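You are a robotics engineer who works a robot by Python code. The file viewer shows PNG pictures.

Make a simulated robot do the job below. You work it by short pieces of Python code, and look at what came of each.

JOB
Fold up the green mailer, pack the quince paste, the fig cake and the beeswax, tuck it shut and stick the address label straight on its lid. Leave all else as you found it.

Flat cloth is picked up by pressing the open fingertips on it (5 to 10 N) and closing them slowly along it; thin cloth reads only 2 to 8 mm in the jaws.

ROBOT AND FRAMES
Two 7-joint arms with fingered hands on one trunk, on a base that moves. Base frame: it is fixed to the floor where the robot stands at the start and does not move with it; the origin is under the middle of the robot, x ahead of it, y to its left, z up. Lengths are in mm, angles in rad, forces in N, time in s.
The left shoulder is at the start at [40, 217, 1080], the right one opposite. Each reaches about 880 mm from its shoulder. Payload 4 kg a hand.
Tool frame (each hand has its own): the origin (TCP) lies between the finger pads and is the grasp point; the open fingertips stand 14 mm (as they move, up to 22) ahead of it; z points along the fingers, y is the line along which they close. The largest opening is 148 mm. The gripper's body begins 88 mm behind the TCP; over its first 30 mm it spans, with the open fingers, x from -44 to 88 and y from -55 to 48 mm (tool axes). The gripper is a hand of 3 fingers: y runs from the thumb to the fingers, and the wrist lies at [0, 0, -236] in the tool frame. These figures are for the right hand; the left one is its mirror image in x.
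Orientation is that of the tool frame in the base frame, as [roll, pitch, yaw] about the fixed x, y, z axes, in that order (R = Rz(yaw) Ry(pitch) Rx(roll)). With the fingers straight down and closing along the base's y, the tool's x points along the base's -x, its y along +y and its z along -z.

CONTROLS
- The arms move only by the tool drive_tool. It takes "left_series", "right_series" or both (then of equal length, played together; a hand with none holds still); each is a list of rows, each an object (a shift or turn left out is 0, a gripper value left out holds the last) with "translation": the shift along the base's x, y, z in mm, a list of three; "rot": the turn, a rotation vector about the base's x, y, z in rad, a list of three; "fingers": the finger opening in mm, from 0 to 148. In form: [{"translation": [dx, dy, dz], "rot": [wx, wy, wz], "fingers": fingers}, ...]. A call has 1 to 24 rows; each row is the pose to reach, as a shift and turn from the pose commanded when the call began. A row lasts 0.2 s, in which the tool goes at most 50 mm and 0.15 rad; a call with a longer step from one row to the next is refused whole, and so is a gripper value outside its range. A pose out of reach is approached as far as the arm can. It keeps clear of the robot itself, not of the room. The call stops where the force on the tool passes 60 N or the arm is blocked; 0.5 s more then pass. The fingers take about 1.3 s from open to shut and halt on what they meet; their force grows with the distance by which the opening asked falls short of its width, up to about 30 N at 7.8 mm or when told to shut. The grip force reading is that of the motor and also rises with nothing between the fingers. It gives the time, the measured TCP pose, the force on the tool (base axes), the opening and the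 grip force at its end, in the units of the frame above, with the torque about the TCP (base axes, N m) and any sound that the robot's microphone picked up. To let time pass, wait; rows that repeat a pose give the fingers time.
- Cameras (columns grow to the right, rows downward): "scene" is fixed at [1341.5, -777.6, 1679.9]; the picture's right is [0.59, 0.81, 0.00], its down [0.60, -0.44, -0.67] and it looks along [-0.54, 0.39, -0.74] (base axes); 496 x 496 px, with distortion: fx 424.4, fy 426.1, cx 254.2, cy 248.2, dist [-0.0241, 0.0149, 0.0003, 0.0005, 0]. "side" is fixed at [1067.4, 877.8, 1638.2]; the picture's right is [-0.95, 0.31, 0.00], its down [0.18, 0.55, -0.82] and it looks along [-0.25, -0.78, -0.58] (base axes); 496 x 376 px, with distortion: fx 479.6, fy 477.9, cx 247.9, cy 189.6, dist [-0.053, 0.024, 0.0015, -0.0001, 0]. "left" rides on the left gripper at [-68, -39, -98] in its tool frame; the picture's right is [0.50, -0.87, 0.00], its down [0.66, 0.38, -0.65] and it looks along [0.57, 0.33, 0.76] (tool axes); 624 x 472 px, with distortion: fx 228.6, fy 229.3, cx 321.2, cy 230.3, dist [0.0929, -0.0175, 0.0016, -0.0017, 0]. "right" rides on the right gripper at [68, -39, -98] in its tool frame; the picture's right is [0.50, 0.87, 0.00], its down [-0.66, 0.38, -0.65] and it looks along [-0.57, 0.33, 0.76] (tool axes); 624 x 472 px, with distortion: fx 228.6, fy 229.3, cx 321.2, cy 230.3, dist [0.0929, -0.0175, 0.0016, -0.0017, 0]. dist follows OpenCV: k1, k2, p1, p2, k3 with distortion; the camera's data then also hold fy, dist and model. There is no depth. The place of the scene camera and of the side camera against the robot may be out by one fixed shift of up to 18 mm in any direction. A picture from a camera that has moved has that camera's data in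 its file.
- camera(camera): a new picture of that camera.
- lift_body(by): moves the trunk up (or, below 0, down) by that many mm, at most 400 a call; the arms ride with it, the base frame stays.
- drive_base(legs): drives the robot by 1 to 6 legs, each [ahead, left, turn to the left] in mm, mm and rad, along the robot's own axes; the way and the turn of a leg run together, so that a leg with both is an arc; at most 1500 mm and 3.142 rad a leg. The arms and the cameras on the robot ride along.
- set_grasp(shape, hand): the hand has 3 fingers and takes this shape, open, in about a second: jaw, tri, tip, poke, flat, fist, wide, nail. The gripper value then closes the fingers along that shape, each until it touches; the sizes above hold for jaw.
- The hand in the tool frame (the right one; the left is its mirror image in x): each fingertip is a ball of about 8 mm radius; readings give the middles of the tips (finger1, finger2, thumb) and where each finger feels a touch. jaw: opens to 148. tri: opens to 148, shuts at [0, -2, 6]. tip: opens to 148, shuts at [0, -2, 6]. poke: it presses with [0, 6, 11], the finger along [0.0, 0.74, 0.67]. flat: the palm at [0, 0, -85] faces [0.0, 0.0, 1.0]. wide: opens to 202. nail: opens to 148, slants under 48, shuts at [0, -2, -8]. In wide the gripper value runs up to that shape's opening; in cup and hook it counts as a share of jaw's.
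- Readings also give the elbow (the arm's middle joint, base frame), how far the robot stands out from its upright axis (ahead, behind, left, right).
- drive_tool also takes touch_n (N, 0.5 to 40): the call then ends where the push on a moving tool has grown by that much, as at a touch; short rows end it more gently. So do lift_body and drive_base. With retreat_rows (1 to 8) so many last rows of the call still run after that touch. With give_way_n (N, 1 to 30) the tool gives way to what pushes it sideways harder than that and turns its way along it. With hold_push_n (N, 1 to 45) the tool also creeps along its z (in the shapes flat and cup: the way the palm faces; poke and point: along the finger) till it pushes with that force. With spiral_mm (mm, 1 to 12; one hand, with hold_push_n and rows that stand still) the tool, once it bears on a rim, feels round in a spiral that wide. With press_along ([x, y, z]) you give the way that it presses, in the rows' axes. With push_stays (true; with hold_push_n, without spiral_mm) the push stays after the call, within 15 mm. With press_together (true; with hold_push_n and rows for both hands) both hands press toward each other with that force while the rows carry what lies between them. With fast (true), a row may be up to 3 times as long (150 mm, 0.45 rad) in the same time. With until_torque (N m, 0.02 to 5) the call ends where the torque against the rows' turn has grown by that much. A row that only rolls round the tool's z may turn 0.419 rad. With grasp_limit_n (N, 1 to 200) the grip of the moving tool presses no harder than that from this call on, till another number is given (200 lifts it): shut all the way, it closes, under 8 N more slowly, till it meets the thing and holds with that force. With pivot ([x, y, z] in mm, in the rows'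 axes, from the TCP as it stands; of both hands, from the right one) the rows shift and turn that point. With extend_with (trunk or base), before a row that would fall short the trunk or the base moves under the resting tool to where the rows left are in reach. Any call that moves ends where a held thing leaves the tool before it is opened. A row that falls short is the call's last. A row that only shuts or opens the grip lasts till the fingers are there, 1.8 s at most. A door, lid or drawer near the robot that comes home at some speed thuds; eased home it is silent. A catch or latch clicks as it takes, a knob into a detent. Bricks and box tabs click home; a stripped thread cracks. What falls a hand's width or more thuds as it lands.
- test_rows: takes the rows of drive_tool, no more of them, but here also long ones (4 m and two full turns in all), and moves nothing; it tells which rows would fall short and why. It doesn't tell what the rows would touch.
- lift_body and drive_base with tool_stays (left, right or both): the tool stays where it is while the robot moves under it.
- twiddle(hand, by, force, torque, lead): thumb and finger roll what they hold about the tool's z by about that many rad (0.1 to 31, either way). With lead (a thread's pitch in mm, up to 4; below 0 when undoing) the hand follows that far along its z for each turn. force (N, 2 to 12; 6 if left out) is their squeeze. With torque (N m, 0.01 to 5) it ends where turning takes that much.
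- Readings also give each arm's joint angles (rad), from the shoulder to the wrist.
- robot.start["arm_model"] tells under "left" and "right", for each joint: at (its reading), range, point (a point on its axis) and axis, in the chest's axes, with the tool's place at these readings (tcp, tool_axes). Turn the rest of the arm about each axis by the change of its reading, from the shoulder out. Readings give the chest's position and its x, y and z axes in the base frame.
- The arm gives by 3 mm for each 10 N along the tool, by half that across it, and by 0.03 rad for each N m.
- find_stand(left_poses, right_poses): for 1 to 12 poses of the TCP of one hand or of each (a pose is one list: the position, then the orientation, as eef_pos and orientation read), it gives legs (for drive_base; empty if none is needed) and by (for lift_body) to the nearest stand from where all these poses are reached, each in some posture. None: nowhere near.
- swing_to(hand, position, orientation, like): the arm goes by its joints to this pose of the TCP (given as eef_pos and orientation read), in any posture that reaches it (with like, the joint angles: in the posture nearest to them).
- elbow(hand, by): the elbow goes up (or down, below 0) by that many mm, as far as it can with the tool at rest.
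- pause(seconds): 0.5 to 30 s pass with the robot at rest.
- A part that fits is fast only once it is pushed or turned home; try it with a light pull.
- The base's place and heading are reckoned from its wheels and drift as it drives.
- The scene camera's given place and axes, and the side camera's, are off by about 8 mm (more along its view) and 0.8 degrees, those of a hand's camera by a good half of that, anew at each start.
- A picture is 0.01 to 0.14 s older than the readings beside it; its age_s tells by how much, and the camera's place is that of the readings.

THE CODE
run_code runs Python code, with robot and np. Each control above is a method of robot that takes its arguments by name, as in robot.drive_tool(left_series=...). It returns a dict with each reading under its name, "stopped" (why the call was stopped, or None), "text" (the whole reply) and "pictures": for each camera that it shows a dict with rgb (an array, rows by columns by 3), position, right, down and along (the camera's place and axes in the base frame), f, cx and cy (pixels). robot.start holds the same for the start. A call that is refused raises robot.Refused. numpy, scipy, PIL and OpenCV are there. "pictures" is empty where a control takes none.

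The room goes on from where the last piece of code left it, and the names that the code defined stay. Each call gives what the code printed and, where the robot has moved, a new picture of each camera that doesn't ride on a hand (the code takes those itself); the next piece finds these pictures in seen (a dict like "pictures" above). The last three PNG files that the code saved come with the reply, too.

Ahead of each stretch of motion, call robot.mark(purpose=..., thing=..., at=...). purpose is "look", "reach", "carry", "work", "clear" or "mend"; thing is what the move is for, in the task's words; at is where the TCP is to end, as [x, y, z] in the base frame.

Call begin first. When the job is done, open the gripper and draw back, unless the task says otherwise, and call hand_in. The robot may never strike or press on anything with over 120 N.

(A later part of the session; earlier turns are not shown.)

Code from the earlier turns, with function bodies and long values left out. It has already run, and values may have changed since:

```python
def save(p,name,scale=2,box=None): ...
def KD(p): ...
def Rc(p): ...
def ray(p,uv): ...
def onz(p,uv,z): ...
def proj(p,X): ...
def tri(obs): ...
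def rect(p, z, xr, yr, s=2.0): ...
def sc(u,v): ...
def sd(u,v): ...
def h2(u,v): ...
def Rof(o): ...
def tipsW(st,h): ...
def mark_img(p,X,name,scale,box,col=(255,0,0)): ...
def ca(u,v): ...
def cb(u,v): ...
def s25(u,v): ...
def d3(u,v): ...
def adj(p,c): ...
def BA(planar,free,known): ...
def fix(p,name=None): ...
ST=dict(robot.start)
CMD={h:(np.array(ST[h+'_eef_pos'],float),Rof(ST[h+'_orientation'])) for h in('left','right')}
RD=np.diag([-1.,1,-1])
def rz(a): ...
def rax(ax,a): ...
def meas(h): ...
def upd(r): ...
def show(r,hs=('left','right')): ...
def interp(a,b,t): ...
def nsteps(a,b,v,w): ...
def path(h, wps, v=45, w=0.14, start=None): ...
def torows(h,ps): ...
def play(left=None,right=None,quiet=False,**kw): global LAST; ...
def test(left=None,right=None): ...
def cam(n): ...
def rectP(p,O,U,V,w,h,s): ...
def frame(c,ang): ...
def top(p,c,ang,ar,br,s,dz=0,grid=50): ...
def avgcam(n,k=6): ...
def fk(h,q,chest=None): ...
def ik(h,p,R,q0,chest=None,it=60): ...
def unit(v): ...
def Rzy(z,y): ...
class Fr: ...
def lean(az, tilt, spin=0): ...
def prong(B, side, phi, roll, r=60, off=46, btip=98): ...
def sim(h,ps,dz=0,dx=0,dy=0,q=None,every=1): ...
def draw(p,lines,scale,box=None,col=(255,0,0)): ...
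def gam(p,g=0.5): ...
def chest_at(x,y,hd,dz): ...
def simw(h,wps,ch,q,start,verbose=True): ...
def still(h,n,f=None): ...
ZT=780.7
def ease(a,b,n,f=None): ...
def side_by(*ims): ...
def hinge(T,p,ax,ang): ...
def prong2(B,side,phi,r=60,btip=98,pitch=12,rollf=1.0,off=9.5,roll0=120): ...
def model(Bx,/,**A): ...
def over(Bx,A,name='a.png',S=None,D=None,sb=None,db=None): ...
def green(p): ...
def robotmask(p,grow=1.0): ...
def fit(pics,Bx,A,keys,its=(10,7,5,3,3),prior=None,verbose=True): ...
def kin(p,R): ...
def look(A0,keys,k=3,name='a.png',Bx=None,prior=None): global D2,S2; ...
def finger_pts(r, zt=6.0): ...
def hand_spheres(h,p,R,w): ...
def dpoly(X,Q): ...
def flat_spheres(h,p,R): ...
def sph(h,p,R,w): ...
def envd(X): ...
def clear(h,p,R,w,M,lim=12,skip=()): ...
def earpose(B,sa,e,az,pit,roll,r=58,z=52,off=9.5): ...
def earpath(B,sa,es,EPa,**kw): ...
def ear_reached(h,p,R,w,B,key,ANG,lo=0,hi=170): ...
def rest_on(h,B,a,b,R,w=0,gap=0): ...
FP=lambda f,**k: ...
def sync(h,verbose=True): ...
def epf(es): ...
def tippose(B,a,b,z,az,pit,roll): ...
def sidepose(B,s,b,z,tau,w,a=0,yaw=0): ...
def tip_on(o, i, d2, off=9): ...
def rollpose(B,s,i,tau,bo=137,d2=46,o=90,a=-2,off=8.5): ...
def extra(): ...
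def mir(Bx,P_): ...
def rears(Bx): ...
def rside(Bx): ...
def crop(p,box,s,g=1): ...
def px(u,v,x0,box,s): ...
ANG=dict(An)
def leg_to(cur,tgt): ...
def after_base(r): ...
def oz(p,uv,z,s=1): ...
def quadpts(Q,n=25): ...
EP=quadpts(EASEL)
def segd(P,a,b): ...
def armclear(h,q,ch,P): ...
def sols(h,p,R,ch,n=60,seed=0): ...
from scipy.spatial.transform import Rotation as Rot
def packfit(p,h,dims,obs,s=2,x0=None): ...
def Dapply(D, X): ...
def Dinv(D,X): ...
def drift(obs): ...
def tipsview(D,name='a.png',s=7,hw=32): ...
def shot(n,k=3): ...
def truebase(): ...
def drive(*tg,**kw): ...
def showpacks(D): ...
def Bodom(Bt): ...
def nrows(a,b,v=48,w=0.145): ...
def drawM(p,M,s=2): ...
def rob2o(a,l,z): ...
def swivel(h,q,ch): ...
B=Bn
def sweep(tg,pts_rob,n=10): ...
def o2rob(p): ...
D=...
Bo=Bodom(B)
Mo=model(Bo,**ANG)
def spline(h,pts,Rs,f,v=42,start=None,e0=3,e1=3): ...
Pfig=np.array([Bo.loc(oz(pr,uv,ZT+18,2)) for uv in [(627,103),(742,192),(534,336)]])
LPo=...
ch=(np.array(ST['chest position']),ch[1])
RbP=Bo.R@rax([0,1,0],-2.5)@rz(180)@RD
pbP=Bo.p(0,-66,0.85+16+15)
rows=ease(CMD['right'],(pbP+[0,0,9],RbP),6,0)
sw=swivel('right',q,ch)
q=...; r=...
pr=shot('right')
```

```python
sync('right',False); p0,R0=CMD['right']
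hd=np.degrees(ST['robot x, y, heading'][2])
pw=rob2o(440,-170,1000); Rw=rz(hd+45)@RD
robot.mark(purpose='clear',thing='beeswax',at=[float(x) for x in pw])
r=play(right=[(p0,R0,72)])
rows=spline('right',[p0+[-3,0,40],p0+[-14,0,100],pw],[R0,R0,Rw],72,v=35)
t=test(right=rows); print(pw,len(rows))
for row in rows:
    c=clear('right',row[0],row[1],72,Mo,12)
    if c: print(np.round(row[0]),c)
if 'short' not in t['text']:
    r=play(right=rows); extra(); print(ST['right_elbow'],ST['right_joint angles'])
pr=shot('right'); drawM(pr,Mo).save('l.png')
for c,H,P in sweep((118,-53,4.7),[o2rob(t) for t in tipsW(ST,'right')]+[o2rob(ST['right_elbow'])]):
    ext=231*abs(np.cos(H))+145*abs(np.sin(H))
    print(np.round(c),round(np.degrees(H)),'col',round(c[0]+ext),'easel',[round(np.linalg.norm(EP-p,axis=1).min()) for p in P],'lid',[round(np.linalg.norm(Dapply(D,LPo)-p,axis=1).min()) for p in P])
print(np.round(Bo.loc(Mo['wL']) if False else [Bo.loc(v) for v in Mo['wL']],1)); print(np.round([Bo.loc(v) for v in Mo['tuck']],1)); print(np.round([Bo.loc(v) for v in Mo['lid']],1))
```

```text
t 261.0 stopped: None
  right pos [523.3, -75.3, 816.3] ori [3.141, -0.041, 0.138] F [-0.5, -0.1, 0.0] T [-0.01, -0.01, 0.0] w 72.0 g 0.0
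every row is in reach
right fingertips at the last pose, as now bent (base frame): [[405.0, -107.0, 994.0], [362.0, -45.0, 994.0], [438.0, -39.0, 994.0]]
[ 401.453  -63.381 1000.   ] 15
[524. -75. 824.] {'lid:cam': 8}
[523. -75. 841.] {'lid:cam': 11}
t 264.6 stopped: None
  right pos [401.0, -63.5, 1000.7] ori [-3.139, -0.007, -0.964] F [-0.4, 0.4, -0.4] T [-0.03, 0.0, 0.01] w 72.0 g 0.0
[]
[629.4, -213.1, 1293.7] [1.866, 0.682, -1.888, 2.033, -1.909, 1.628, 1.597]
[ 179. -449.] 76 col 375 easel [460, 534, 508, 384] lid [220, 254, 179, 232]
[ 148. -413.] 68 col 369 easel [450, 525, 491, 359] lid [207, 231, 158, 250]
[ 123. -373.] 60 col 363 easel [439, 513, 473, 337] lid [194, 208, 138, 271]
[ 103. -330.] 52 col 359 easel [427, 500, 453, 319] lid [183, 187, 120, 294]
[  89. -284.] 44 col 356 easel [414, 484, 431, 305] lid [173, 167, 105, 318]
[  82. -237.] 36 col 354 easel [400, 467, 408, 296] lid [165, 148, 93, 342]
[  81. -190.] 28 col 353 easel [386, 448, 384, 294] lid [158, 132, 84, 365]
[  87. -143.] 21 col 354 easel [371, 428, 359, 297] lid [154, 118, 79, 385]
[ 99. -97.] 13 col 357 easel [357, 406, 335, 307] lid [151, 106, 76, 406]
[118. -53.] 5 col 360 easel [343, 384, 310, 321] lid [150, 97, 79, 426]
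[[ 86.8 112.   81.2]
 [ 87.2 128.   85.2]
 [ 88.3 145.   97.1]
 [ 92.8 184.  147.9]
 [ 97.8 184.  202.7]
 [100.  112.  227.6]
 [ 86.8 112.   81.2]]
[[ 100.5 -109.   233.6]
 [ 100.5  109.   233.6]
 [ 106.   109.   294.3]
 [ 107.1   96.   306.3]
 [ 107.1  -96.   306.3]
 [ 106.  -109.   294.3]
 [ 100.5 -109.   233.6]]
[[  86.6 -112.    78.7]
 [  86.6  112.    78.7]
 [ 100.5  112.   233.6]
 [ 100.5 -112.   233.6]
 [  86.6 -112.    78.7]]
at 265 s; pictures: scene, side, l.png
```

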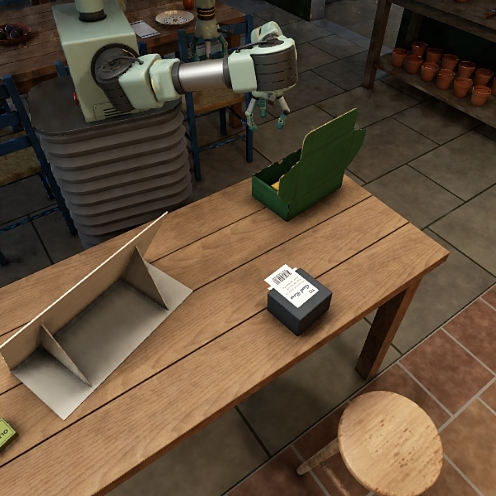

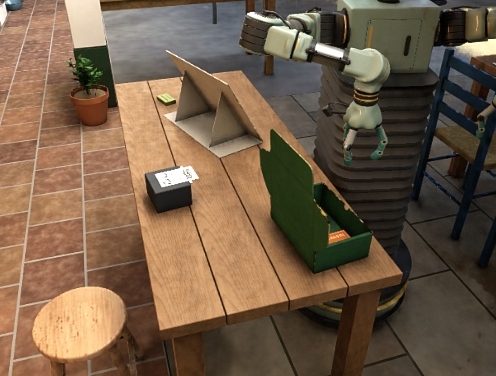

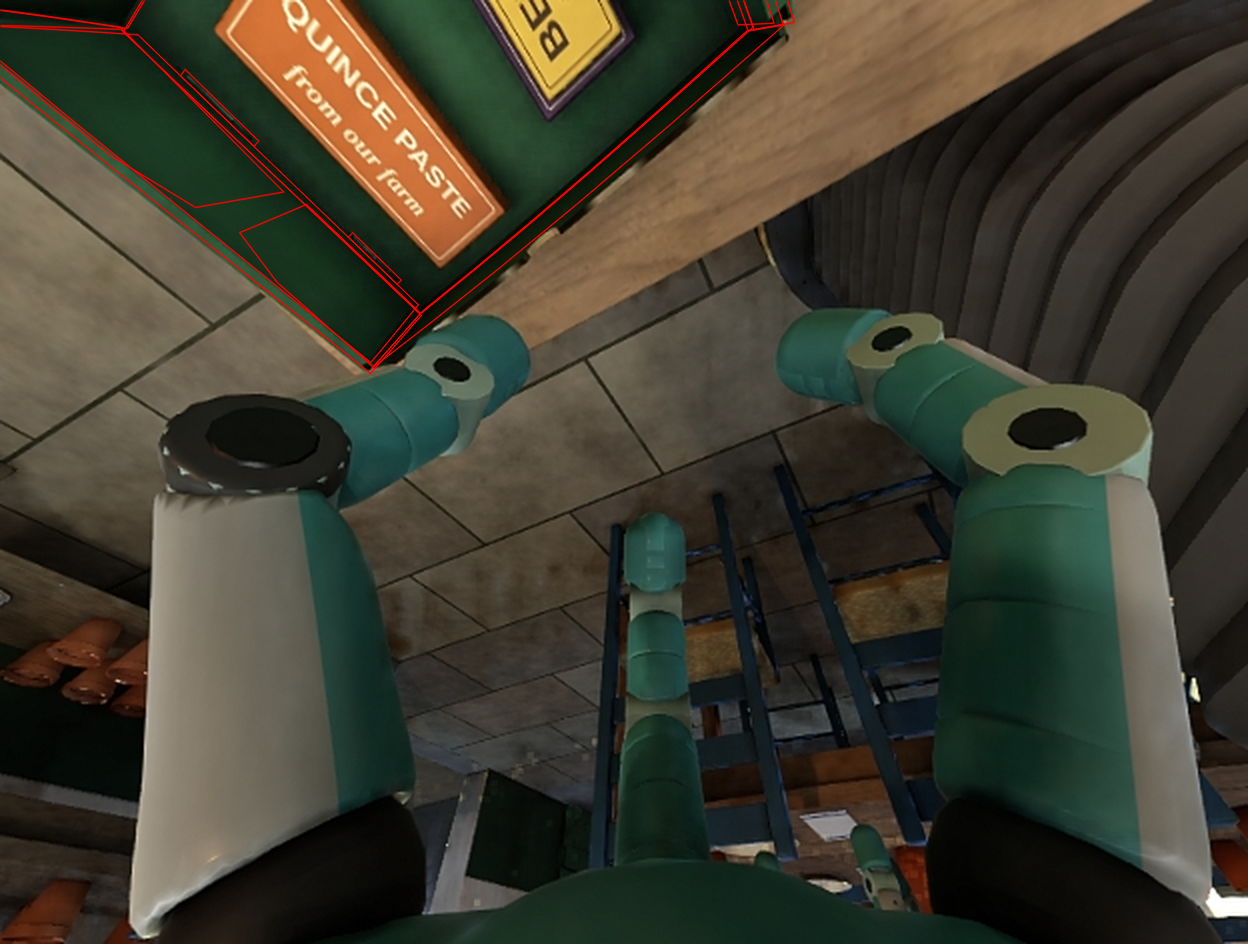

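```python
robot.mark(purpose='reach',thing='green mailer',at=[570,-186,1000])
r=drive((112,-55,5.5))
ps=shot('scene'); pd=shot('side'); tipsview(D,s=6)
pl=shot('left'); pr=shot('right')
Bo=Bodom(B); Mo=model(Bo,**ANG)
drawM(pr,Mo).save('l.png')
for h in ('right','left'): print(np.round(proj(ps,Dapply(D,tipsW(ST,h))),1).tolist(),np.round(proj(pd,Dapply(D,tipsW(ST,h))),1).tolist())
```

```text
legs [[220.442, 365.122, -1.232]]
t 268.3 stopped None base 66.2 -63.6 2.9 chest [69.5, -62.0, 1214.7]
  left [450.5, 205.6, 1018.6] [3.137, 0.007, 2.844] w 91.0 g 0.1 F [1.0, 0.1, 0.0] elbow [303.9, 439.2, 1313.9]
  right [508.4, -210.3, 1001.1] [-3.139, -0.007, -2.306] w 72.0 g 0.0 F [0.7, 0.0, -0.5] elbow [420.7, -469.9, 1292.7]
true base (old drift) [115. -44.] -0.5
[[230.4, 149.3], [256.9, 151.9], [239.7, 164.7]] [[311.2, 128.8], [301.4, 140.2], [285.2, 129.5]]
[[357.4, 105.2], [344.9, 91.4], [327.6, 101.4]] [[371.0, 217.6], [415.0, 219.2], [385.8, 196.0]]
at 268 s; pictures: scene, side, a.png, l.png
```

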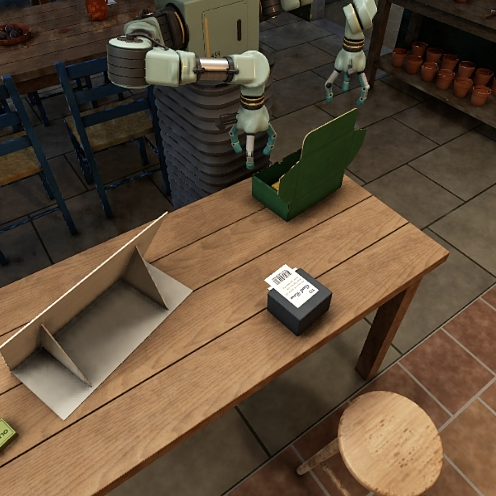

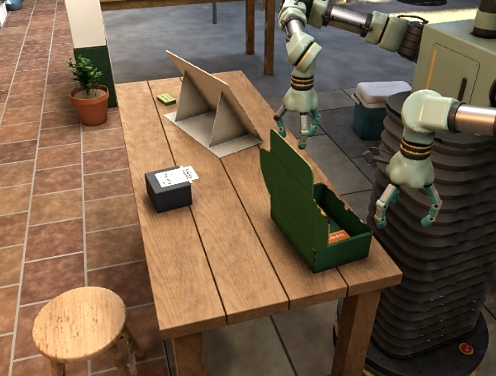

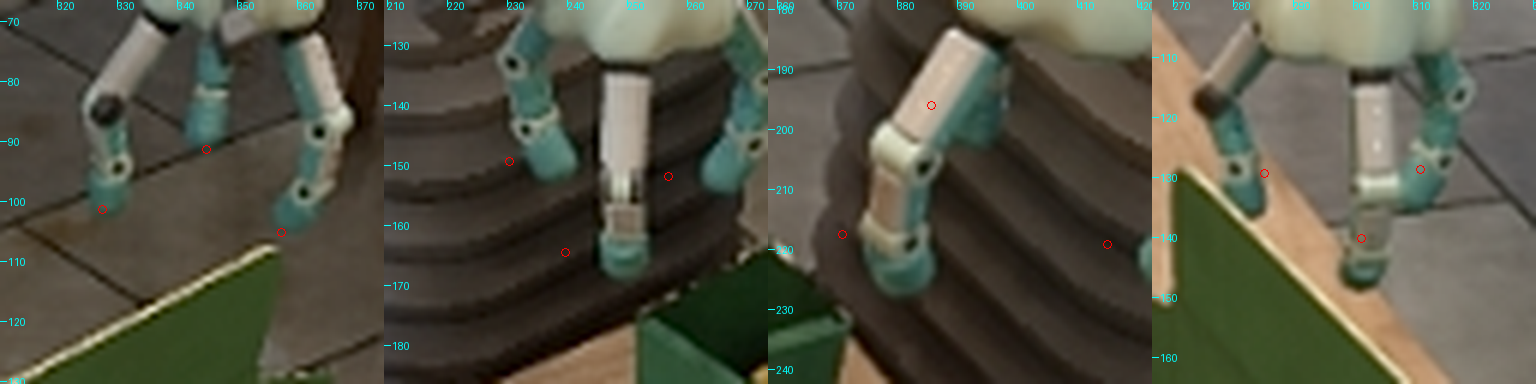

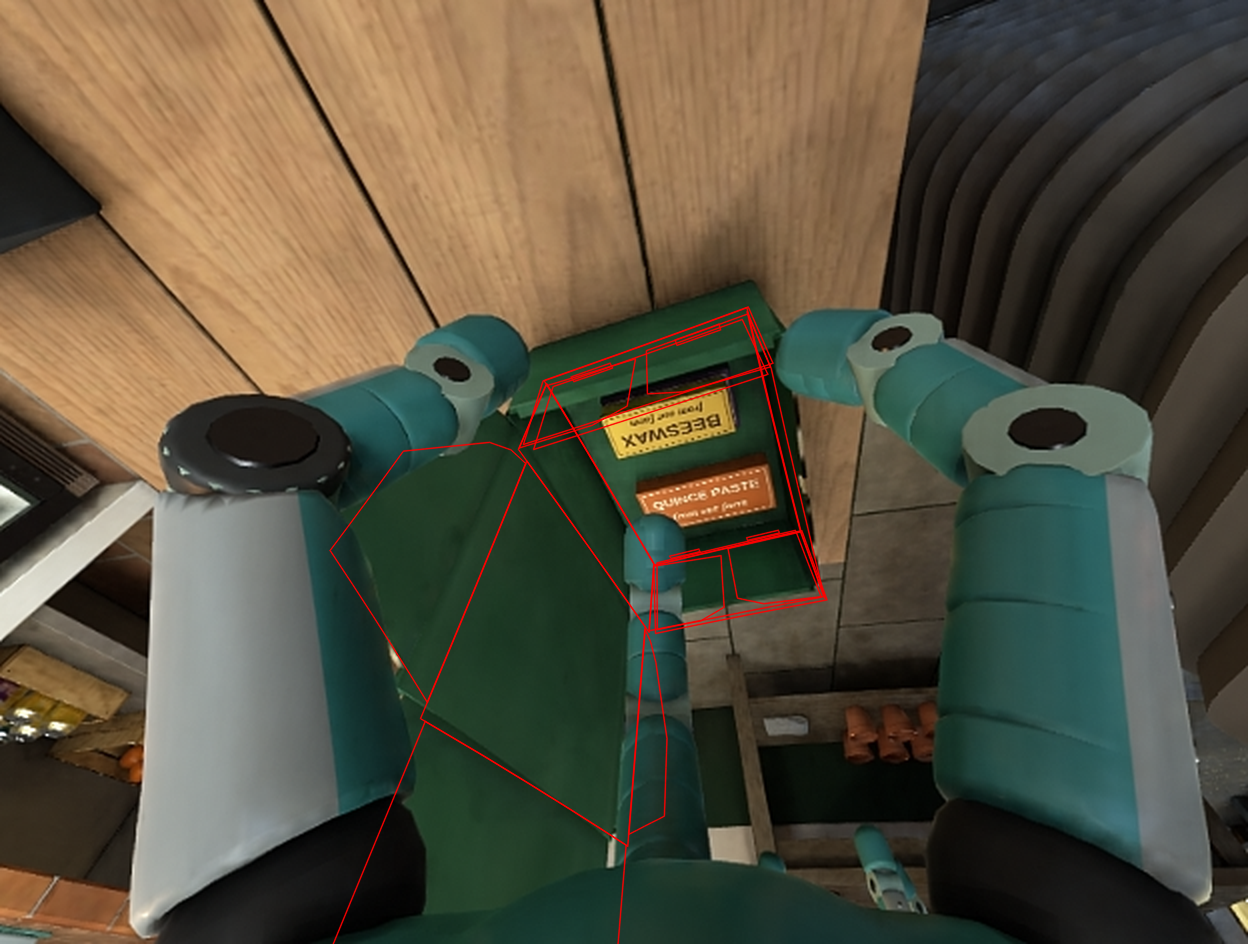

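```python
TL=np.array(tipsW(ST,'left')); TR=np.array(tipsW(ST,'right'))
obs=[(ps,TL[0],(359.3,102)),(ps,TL[1],(344.3,87.5)),(ps,TL[2],(328.3,99.3)),(pd,TL[0],(380,223.3)),(pd,TL[2],(392.5,199)),
     (ps,TR[0],(237.3,149.3)),(ps,TR[1],(266,151)),(ps,TR[2],(249.5,165)),(pd,TR[0],(309,133)),(pd,TR[1],(301.7,145)),(pd,TR[2],(283,133.5))]
D=drift(obs); print(np.round(truebase()[:2]),np.degrees(truebase()[2]))
tipsview(D,s=6)
Bo=Bodom(B); Mo=model(Bo,**ANG); print(Bo.c,Bo.ang)
def drawMz(p,M,box,s,g=0.7):
    q=dict(p); q['rgb']=(255*(p['rgb']/255.)**g).astype(np.uint8)
    return draw(q,[np.vstack([v,v[:1]]) for k,v in M.items()],s,box)
drawMz(pr,Mo,(160,120,440,440),4).save('l.png')
drawM(pl,Mo).save('b.png')
print(pr.keys())
```

```text
drift [52.99 13.85 -0.01] res [-0.2 -0.3  0.8  1.   1.1 -0.5  0.8 -1.1  0.3  0.3  1.   0.3 -1.   0.2 -0.1 -0.5  0.2 -0.8 -1.  -0.8  0.1  0.1]
[119. -50.] 2.853611076706499
[513.467 -29.953 781.7  ] 4.776052602952087
dict_keys(['position', 'right', 'down', 'along', 'f', 'cx', 'cy', 'fy', 'dist', 'model', 'age_s', 'rgb', 'name'])
at 268 s; pictures: a.png, l.png, b.png
```

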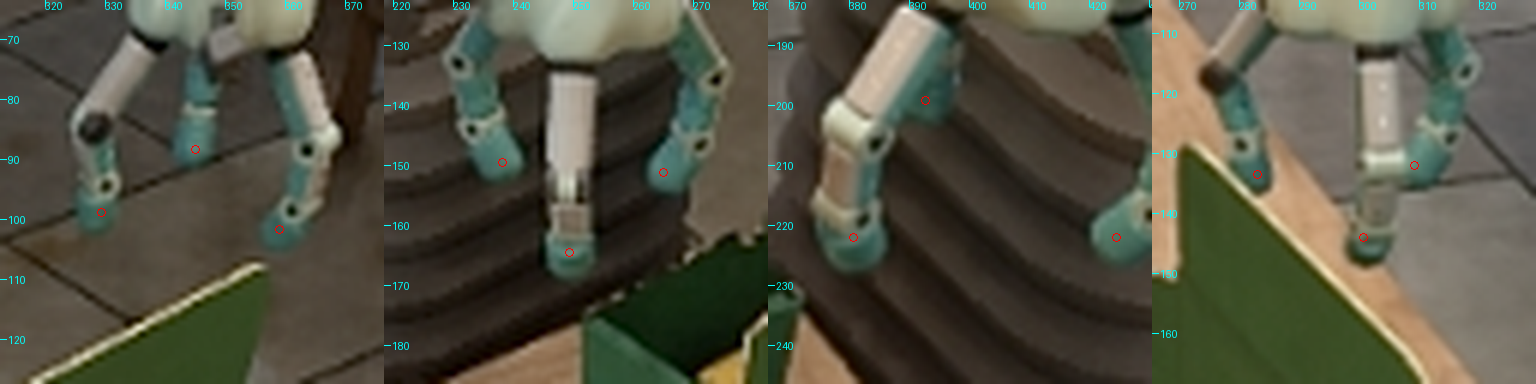

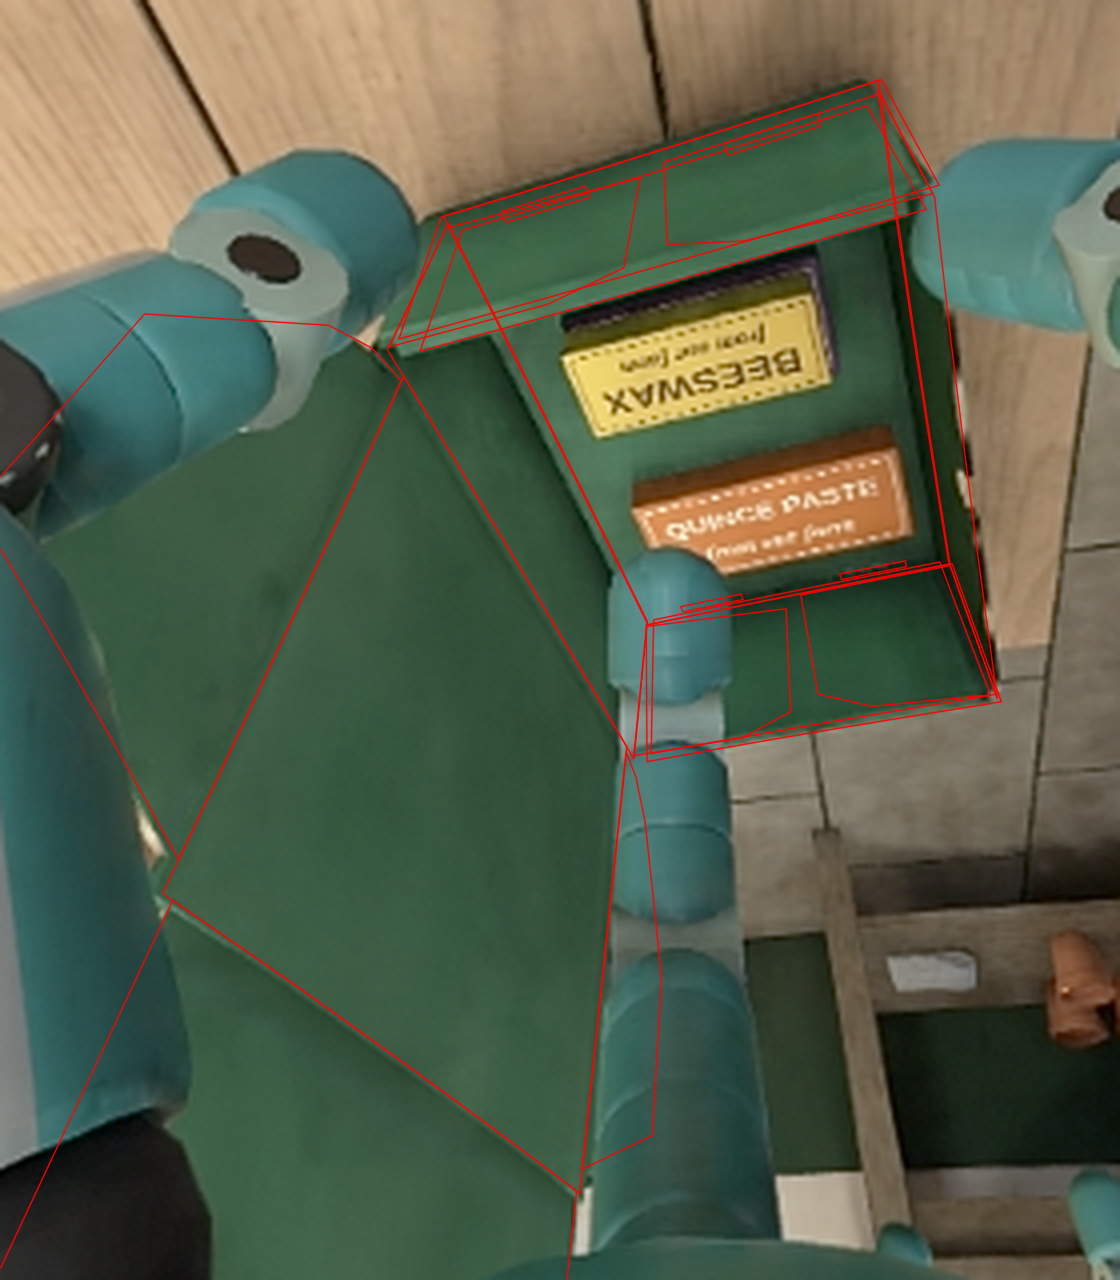

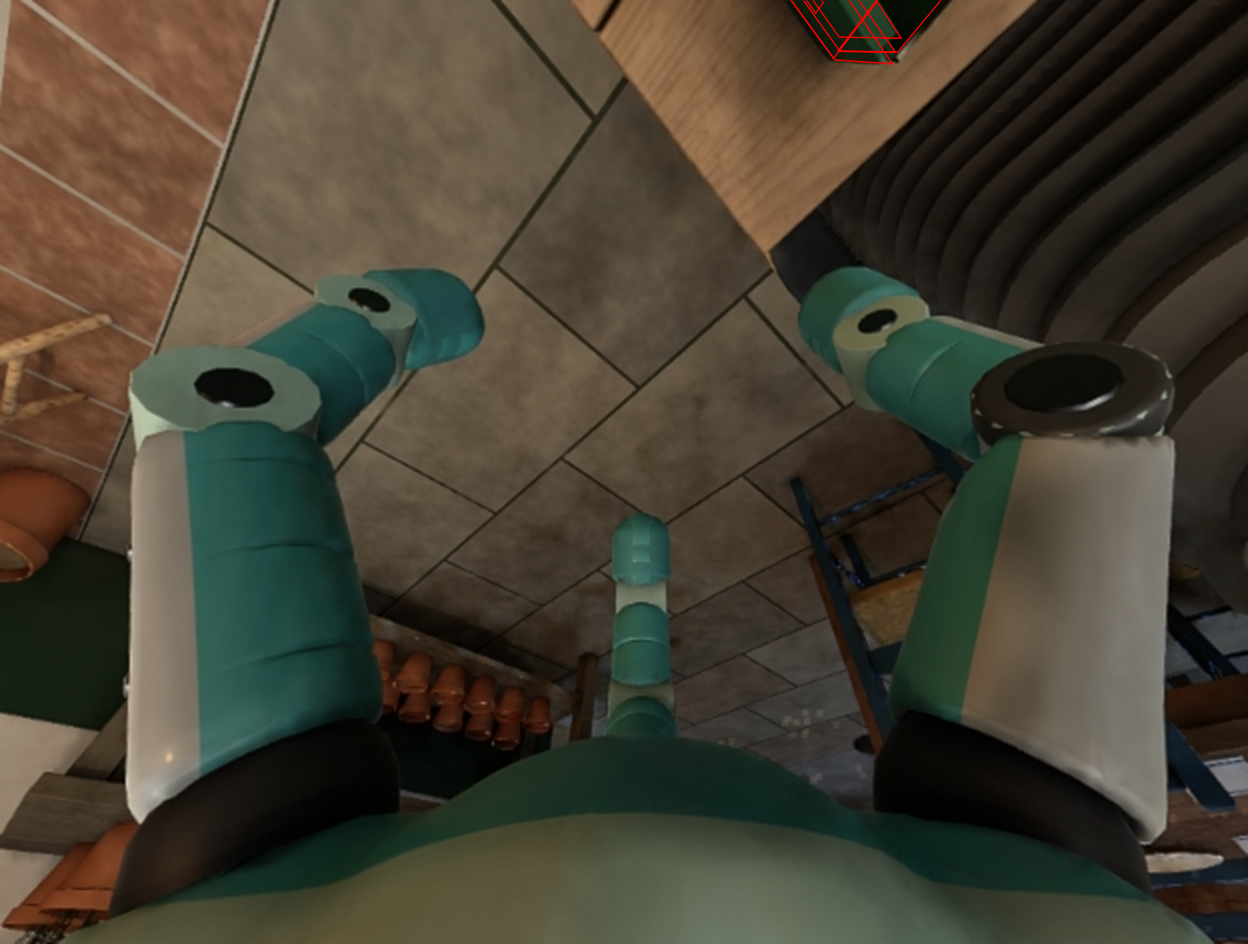

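```python
if 'fix0' not in globals(): fix0=fix
def fix(p,name=None):
    q=fix0(p,name); nm=name or p.get('name')
    if nm in('scene','side'):
        q=dict(q); q['position']=Dinv(D,[q['position']])[0]
        for k in('right','down','along'): q[k]=np.array(q[k])@rz(D[2])
    return q
Btrue=B; B=Bo
Bn,An=look(ANG,['x','y','ang','B'],Bx=B); print(Bn.c,Bn.ang); B=Bn
def cz(uv,z): return np.round(B.loc(oz(pr,(uv[0]+160*4,uv[1]+120*4),B.c[2]+z,4)),1)
print('quince bottom',[cz(uv,1) for uv in [(632,480),(892,427)]])
for z in (21,24,27): print('quince top',z,[cz(uv,z) for uv in [(633,509),(899,446),(913,535)]])
print('wax',[cz(uv,32) for uv in [(560,350),(817,290),(833,383),(597,438)]])
print('fig',[cz(uv,18) for uv in [(561,322),(818,263),(838,368)]])
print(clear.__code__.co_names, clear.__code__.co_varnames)
print(B.loc(ST['chest position']))
```

```text
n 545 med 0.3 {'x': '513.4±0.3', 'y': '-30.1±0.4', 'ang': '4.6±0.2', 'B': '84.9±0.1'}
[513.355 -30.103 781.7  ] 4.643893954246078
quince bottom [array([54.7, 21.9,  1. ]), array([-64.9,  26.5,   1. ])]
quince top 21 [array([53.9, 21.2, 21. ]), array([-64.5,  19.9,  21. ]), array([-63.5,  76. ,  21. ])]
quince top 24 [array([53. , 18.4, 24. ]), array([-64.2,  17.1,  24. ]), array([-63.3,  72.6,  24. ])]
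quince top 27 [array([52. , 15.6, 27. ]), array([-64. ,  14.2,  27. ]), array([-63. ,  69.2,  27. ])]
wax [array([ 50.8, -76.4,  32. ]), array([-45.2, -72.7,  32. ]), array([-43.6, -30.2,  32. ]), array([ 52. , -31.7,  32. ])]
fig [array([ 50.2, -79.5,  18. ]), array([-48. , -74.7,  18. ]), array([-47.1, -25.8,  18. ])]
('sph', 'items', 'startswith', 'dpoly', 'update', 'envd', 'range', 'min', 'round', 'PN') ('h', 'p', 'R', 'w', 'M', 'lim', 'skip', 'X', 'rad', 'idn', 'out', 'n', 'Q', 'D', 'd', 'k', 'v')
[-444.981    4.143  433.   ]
at 268 s; pictures: a.png
```

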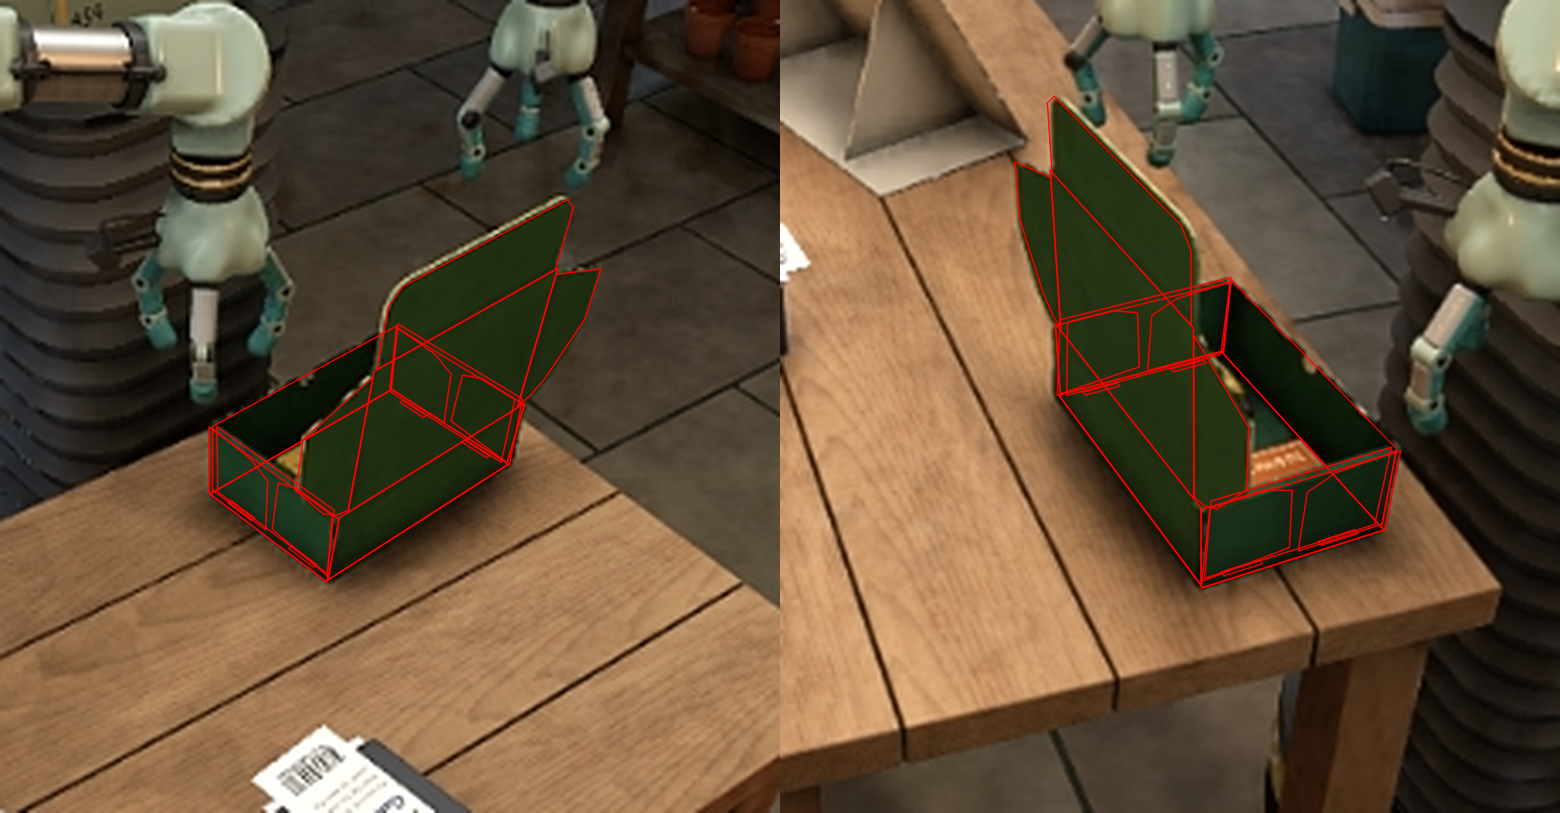

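```python
def lidframe(Bx,t,ha=86.6):
    t=np.radians(t); H=Bx.p(ha,0,78.7); th=Bx.R@np.array([-np.sin(t),0,np.cos(t)]); n=Bx.R@np.array([-np.cos(t),0,-np.sin(t)]); return H,th,n,Bx.R[:,1]
def angs(t,**k): A=dict(ANG); A['lid']=t+90-ANG['B']; A.update(k); return A
THUMB=lambda w: np.array([0,-(w/2+8),6.])
def wingpose(Bx,sg,phi,t,r=52,s=108,off=9,az=None,w=148):
    H,th,n,bb=lidframe(Bx,t); f=np.radians(phi)
    c=H+s*th+sg*bb*(112+r*np.cos(f))+n*r*np.sin(f)+off*(sg*bb*np.sin(f)-n*np.cos(f))
    az=np.interp(phi,[0,120],[50,80]) if az is None else az
    if sg>0: R=Bx.R@rz(az-90)@RD; tip=THUMB(w)
    else: R=Bx.R@rz(-az-90+240)@RD; tip=Rot.from_rotvec([0,0,np.radians(240)]).as_matrix()@THUMB(w)
    return c-R@tip,R,w,c
TW=lambda phi: np.interp(phi,[0,12,70,95,120],[-5,0,0,-5,-10])
pinR=(B.p(28,-53,31+14),B.R@rz(40)@RD)
for phi in (0,12,35,60,90,105,120):
    p,R,w,c=wingpose(B,1,phi,TW(phi)); M=model(B,**angs(TW(phi),wL=phi))
    print(phi,np.round(B.loc(p)),np.round(B.loc(c)),clear('left',p,R,w,M,14),'| pin',clear('right',*pinR,15,M,14))
p,R,w,c=wingpose(B,-1,60,0); print(np.round(B.loc(p)),np.round(B.loc(c)),np.round(B.R.T@R,2))
M=model(B,**ANG)
ps0=wingpose(B,1,0,-5,off=22)
rowsL=spline('left',[B.p(70,275,235),ps0[0]+B.R@[-5,12,22],ps0[0]],[B.R@rz(-30)@RD,ps0[1],ps0[1]],[91,130,148,148],v=32)
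rowsR=spline('right',[B.p(5,-75,170),pinR[0]+[-3,0,70],pinR[0]+[0,0,8]],[pinR[1]]*3,[72,20,15,15],v=32)
n=max(len(rowsL),len(rowsR)); rowsL+=[rowsL[-1]]*(n-len(rowsL)); rowsR+=[rowsR[-1]]*(n-len(rowsR))
for a,b in zip(rowsL,rowsR): print(np.round(B.loc(a[0])),clear('left',*a,M,15),np.round(B.loc(b[0])),clear('right',*b,M,15))
t=test(left=rowsL+[wingpose(B,1,p,TW(p))[:3] for p in (0,40,80,120)],right=rowsR+[rowsR[-1]]*4)
```

```text
0 [158. 227. 192.] [105. 164. 186.] {'wL:th': -4} | pin {}
12 [134. 230. 193.] [ 85. 165. 187.] {'wL:th': -2} | pin {'tuck:palm': 6}
35 [107. 230. 193.] [ 64. 160. 187.] {'wL:th': -2} | pin {'tuck:palm': 6}
60 [ 81. 220. 193.] [ 46. 146. 187.] {'wL:th': -2} | pin {'tuck:palm': 6}
90 [ 67. 199. 196.] [ 42. 121. 190.] {'wL:th': -2} | pin {}
105 [ 67. 187. 198.] [ 48. 107. 192.] {'tuck:cam': 10, 'wL:th': -1} | pin {}
120 [ 71. 175. 200.] [ 57.  94. 194.] {'tuck:cam': 3, 'wL:th': -1} | pin {}
[  81. -220.  193.] [  46. -146.  187.] [[-0.09 -1.    0.  ]
 [-1.    0.09  0.  ]
 [ 0.    0.   -1.  ]]
[-36. 245. 237.] {} [ -18. -170.  218.] {}
[-21. 253. 237.] {} [ -16. -153.  215.] {}
[  2. 264. 237.] {} [ -12. -129.  207.] {}
[ 31. 273. 236.] {} [  -5. -102.  193.] {}
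[ 61. 275. 235.] {} [  2. -81. 177.] {}
[ 92. 271. 234.] {} [ 11. -66. 157.] {}
[126. 261. 228.] {} [ 22. -54. 128.] {}
[155. 248. 220.] {'wL:th': 4} [ 26. -53.  99.] {}
[166. 238. 211.] {'wL:th': 6} [ 28. -53.  77.] {}
[170. 231. 198.] {'wL:th': 8} [ 28. -53.  61.] {}
[171. 227. 190.] {'wL:th': 9} [ 28. -53.  53.] {}
every row is in reach
left fingertips at the last pose, as now bent (base frame): [[620.0, 172.0, 975.0], [528.0, 181.0, 975.0], [567.0, 97.0, 975.0]]
right fingertips at the last pose, as now bent (base frame): [[505.0, -93.0, 828.0], [559.0, -40.0, 828.0], [578.0, -113.0, 828.0]]
at 268 s; pictures: scene, side
```

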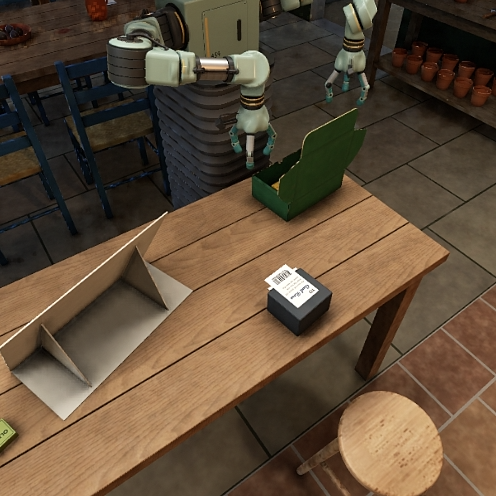

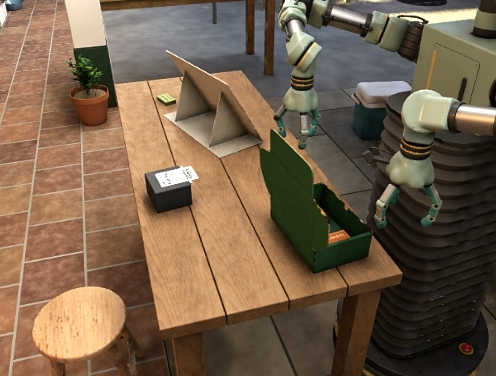

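```python
rowsL=spline('left',[B.p(70,280,245),ps0[0]+B.R@[0,22,32],ps0[0]],[B.R@rz(-30)@RD,ps0[1],ps0[1]],[91,130,148,148],v=32)
n=max(len(rowsL),len(rowsR)); rowsL+=[rowsL[-1]]*(n-len(rowsL)); rowsR+=[rowsR[-1]]*(n-len(rowsR))
print([clear('left',*a,M,12) for a in rowsL])
robot.mark(purpose='reach',thing='green mailer (left lid wing)',at=[float(x) for x in ps0[0]])
r=play(left=rowsL,right=rowsR,grasp_limit_n=200); print(ST['right_fingertips'],ST['right_elbow'])
pr=shot('right'); drawM(pr,M).save('l.png')
```

```text
[{}, {}, {}, {}, {}, {}, {}, {}, {}, {'wL:th': 11}, {'wL:th': 9}, {'wL:th': 9}]
t 271.6 stopped: None
  left pos [666.4, 208.3, 970.8] ori [-3.141, 0.004, 2.525] F [0.3, -0.1, 0.4] T [-0.02, 0.0, -0.04] w 147.5 g 0.0
  right pos [547.7, -81.7, 832.5] ori [3.141, 0.0, -2.359] F [-0.4, 0.6, -0.7] T [-0.03, -0.03, 0.04] w 15.0 g 0.0
[[12.8, 7.8, 6.1], [-11.6, 8.4, 6.6], [0.2, -15.1, 5.6]] [473.1, -330.6, 1171.5]
at 272 s; pictures: scene, side, l.png
```

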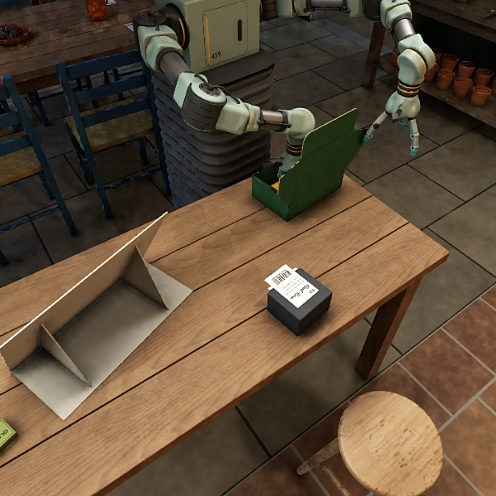

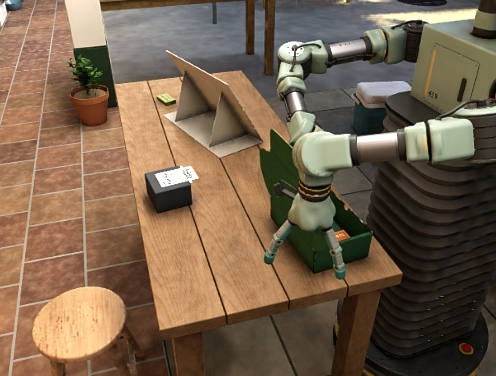

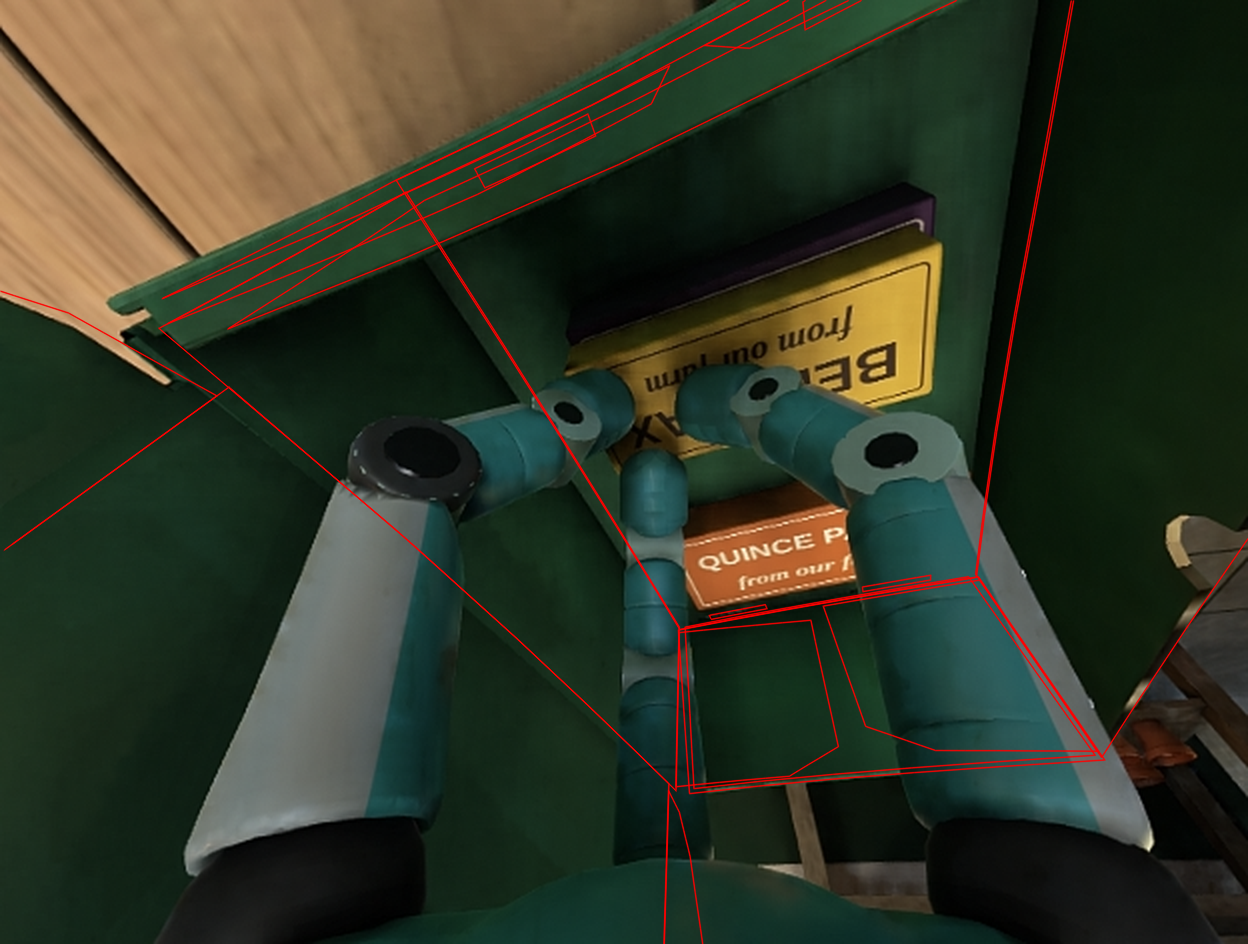

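```python
for z in (31,34):
    print(z,[np.round(B.loc(oz(pr,uv,B.c[2]+z,2)),1) for uv in [(568,368),(941,245),(932,395),(700,456)]])
print([np.round(B.loc(t),1) for t in tipsW(ST,'right')])
print('rim',[np.round(B.loc(oz(pr,uv,B.c[2]+79,2)),1) for uv in [(108,300),(160,345),(500,220),(955,2),(1102,755),(700,790)]])
```

```text
31 [array([ 51.5, -74.2,  31. ]), array([-43.4, -71.5,  31. ]), array([-43.4, -28.3,  31. ]), array([ 25.5, -29.6,  31. ])]
34 [array([ 50.4, -75.6,  34. ]), array([-42., -73.,  34.]), array([-42. , -30.9,  34. ]), array([ 25. , -32.1,  34. ])]
[array([ 15.2, -56.5,  44.7]), array([ 33.5, -40.3,  44.2]), array([ 39.6, -65.9,  45.2])]
rim [array([  88.3, -127.4,   79. ]), array([  88.7, -120.5,   79. ]), array([  32.3, -119.1,   79. ]), array([ -21.1, -119.1,   79. ]), array([-80.2, 122.5,  79. ]), array([ 75.4, 125.5,  79. ])]
at 272 s; pictures: none, as the robot has not moved
```

```python
robot.mark(purpose='work',thing='green mailer (hold it down)',at=[float(x) for x in pinR[0]])
r=play(right=[(pinR[0]+[0,0,3],pinR[1],15),(pinR[0]+[0,0,-1],pinR[1],15)]+[(pinR[0]+[0,0,-1],pinR[1],15)]*2,hold_push_n=20,push_stays=True); extra()
print([np.round(B.loc(t),1) for t in tipsW(ST,'right')])
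if ST['right_wrist_force'][2]>14:
    robot.mark(purpose='work',thing='green mailer (left lid wing)',at=[float(x) for x in wingpose(B,1,120,-10)[0]])
    rows=[wingpose(B,1,p,TW(p))[:3] for p in (0,6,12,22,32,42,52,62)]
    r=play(left=rows); extra()
    Bn,An=look(angs(0,wL=62),['x','y','ang','lid','wL'],Bx=B)
    print(np.round(B.loc(tipsW(ST,'left')[2]),1), B.R.T@np.array(ST['left_wrist_force']), ST['right_wrist_force'])
```

```text
t 273.0 stopped: None
  right pos [552.2, -83.2, 826.5] ori [-3.134, 0.007, -2.36] F [3.4, -2.2, 13.4] T [-0.13, -0.08, 0.04] w 16.0 g 7.2
  > right_touch: [-, -, [1.2, -6.8, 9.1]]
[]
[array([ 27.5, -58.8,  42.9]), array([ 36.7, -49.3,  42.9]), array([ 39.4, -61.5,  44.1])]
at 273 s; pictures: scene, side
```

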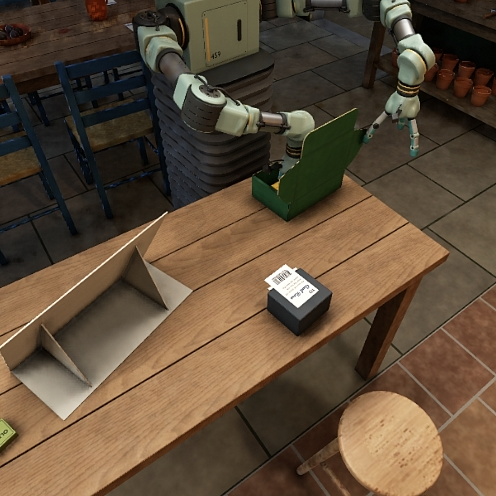

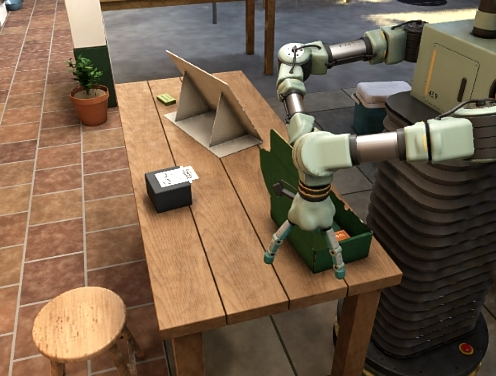

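```python
print(r['text'][-400:])
robot.mark(purpose='work',thing='green mailer (left lid wing)',at=[float(x) for x in wingpose(B,1,120,-10)[0]])
rows=[wingpose(B,1,p,TW(p))[:3] for p in (0,6,12,22,32,42,52,62)]
r=play(left=rows); extra()
Bn,An=look(angs(0,wL=62),['x','y','ang','lid','wL'],Bx=B)
print(np.round(B.loc(tipsW(ST,'left')[2]),1), B.R.T@np.array(ST['left_wrist_force']), ST['right_wrist_force'],B.loc(meas('right')[0]))
pl=shot('left'); drawM(pl,model(Bn,**An)).save('l.png')
```

```text
286, -1.916, 1.607, -2.107, 1.421, 1.799]
right_elbow: [476.1, -335.4, 1168.2]
right joints allow a turn about the tool's z of: [1.745, -4.887]
trunk travel left (down, up): [-385.0, 120.0]
robot x, y, heading: [66.3, -63.7, 0.05]
stands out: [706.0, 276.0, 448.0, 363.0]
chest position: [70.7, -62.0, 1213.5]
chest axes: [[0.9986, 0.0523, -0.0044], [-0.0523, 0.9986, -0.0003], [0.0044, 0.0005, 1.0]]
t 275.2 stopped: None
  left pos [574.9, 196.1, 974.1] ori [3.137, 0.006, 2.797] F [1.8, 2.6, -1.6] T [0.09, -0.05, 0.03] w 147.5 g 0.1
  > left_touch: [-, -, [2.5, -89.8, 4.6]]
  > right_touch: [[4.2, 4.0, 9.4], [-3.9, 6.3, 10.1], [2.0, -9.1, 11.3]]
[]
n 428 med 0.3 {'x': '512.8±0.3', 'y': '-30.1±0.4', 'ang': '4.6±0.2', 'lid': '5.5±0.3', 'wL': '62.0±30.0'}
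[ 45.2 145.4 185.5] [ 2.005  2.446 -1.6  ] [1.9, -3.1, 20.4] [ 34.774 -55.394  46.9  ]
at 275 s; pictures: scene, side, a.png, l.png
```

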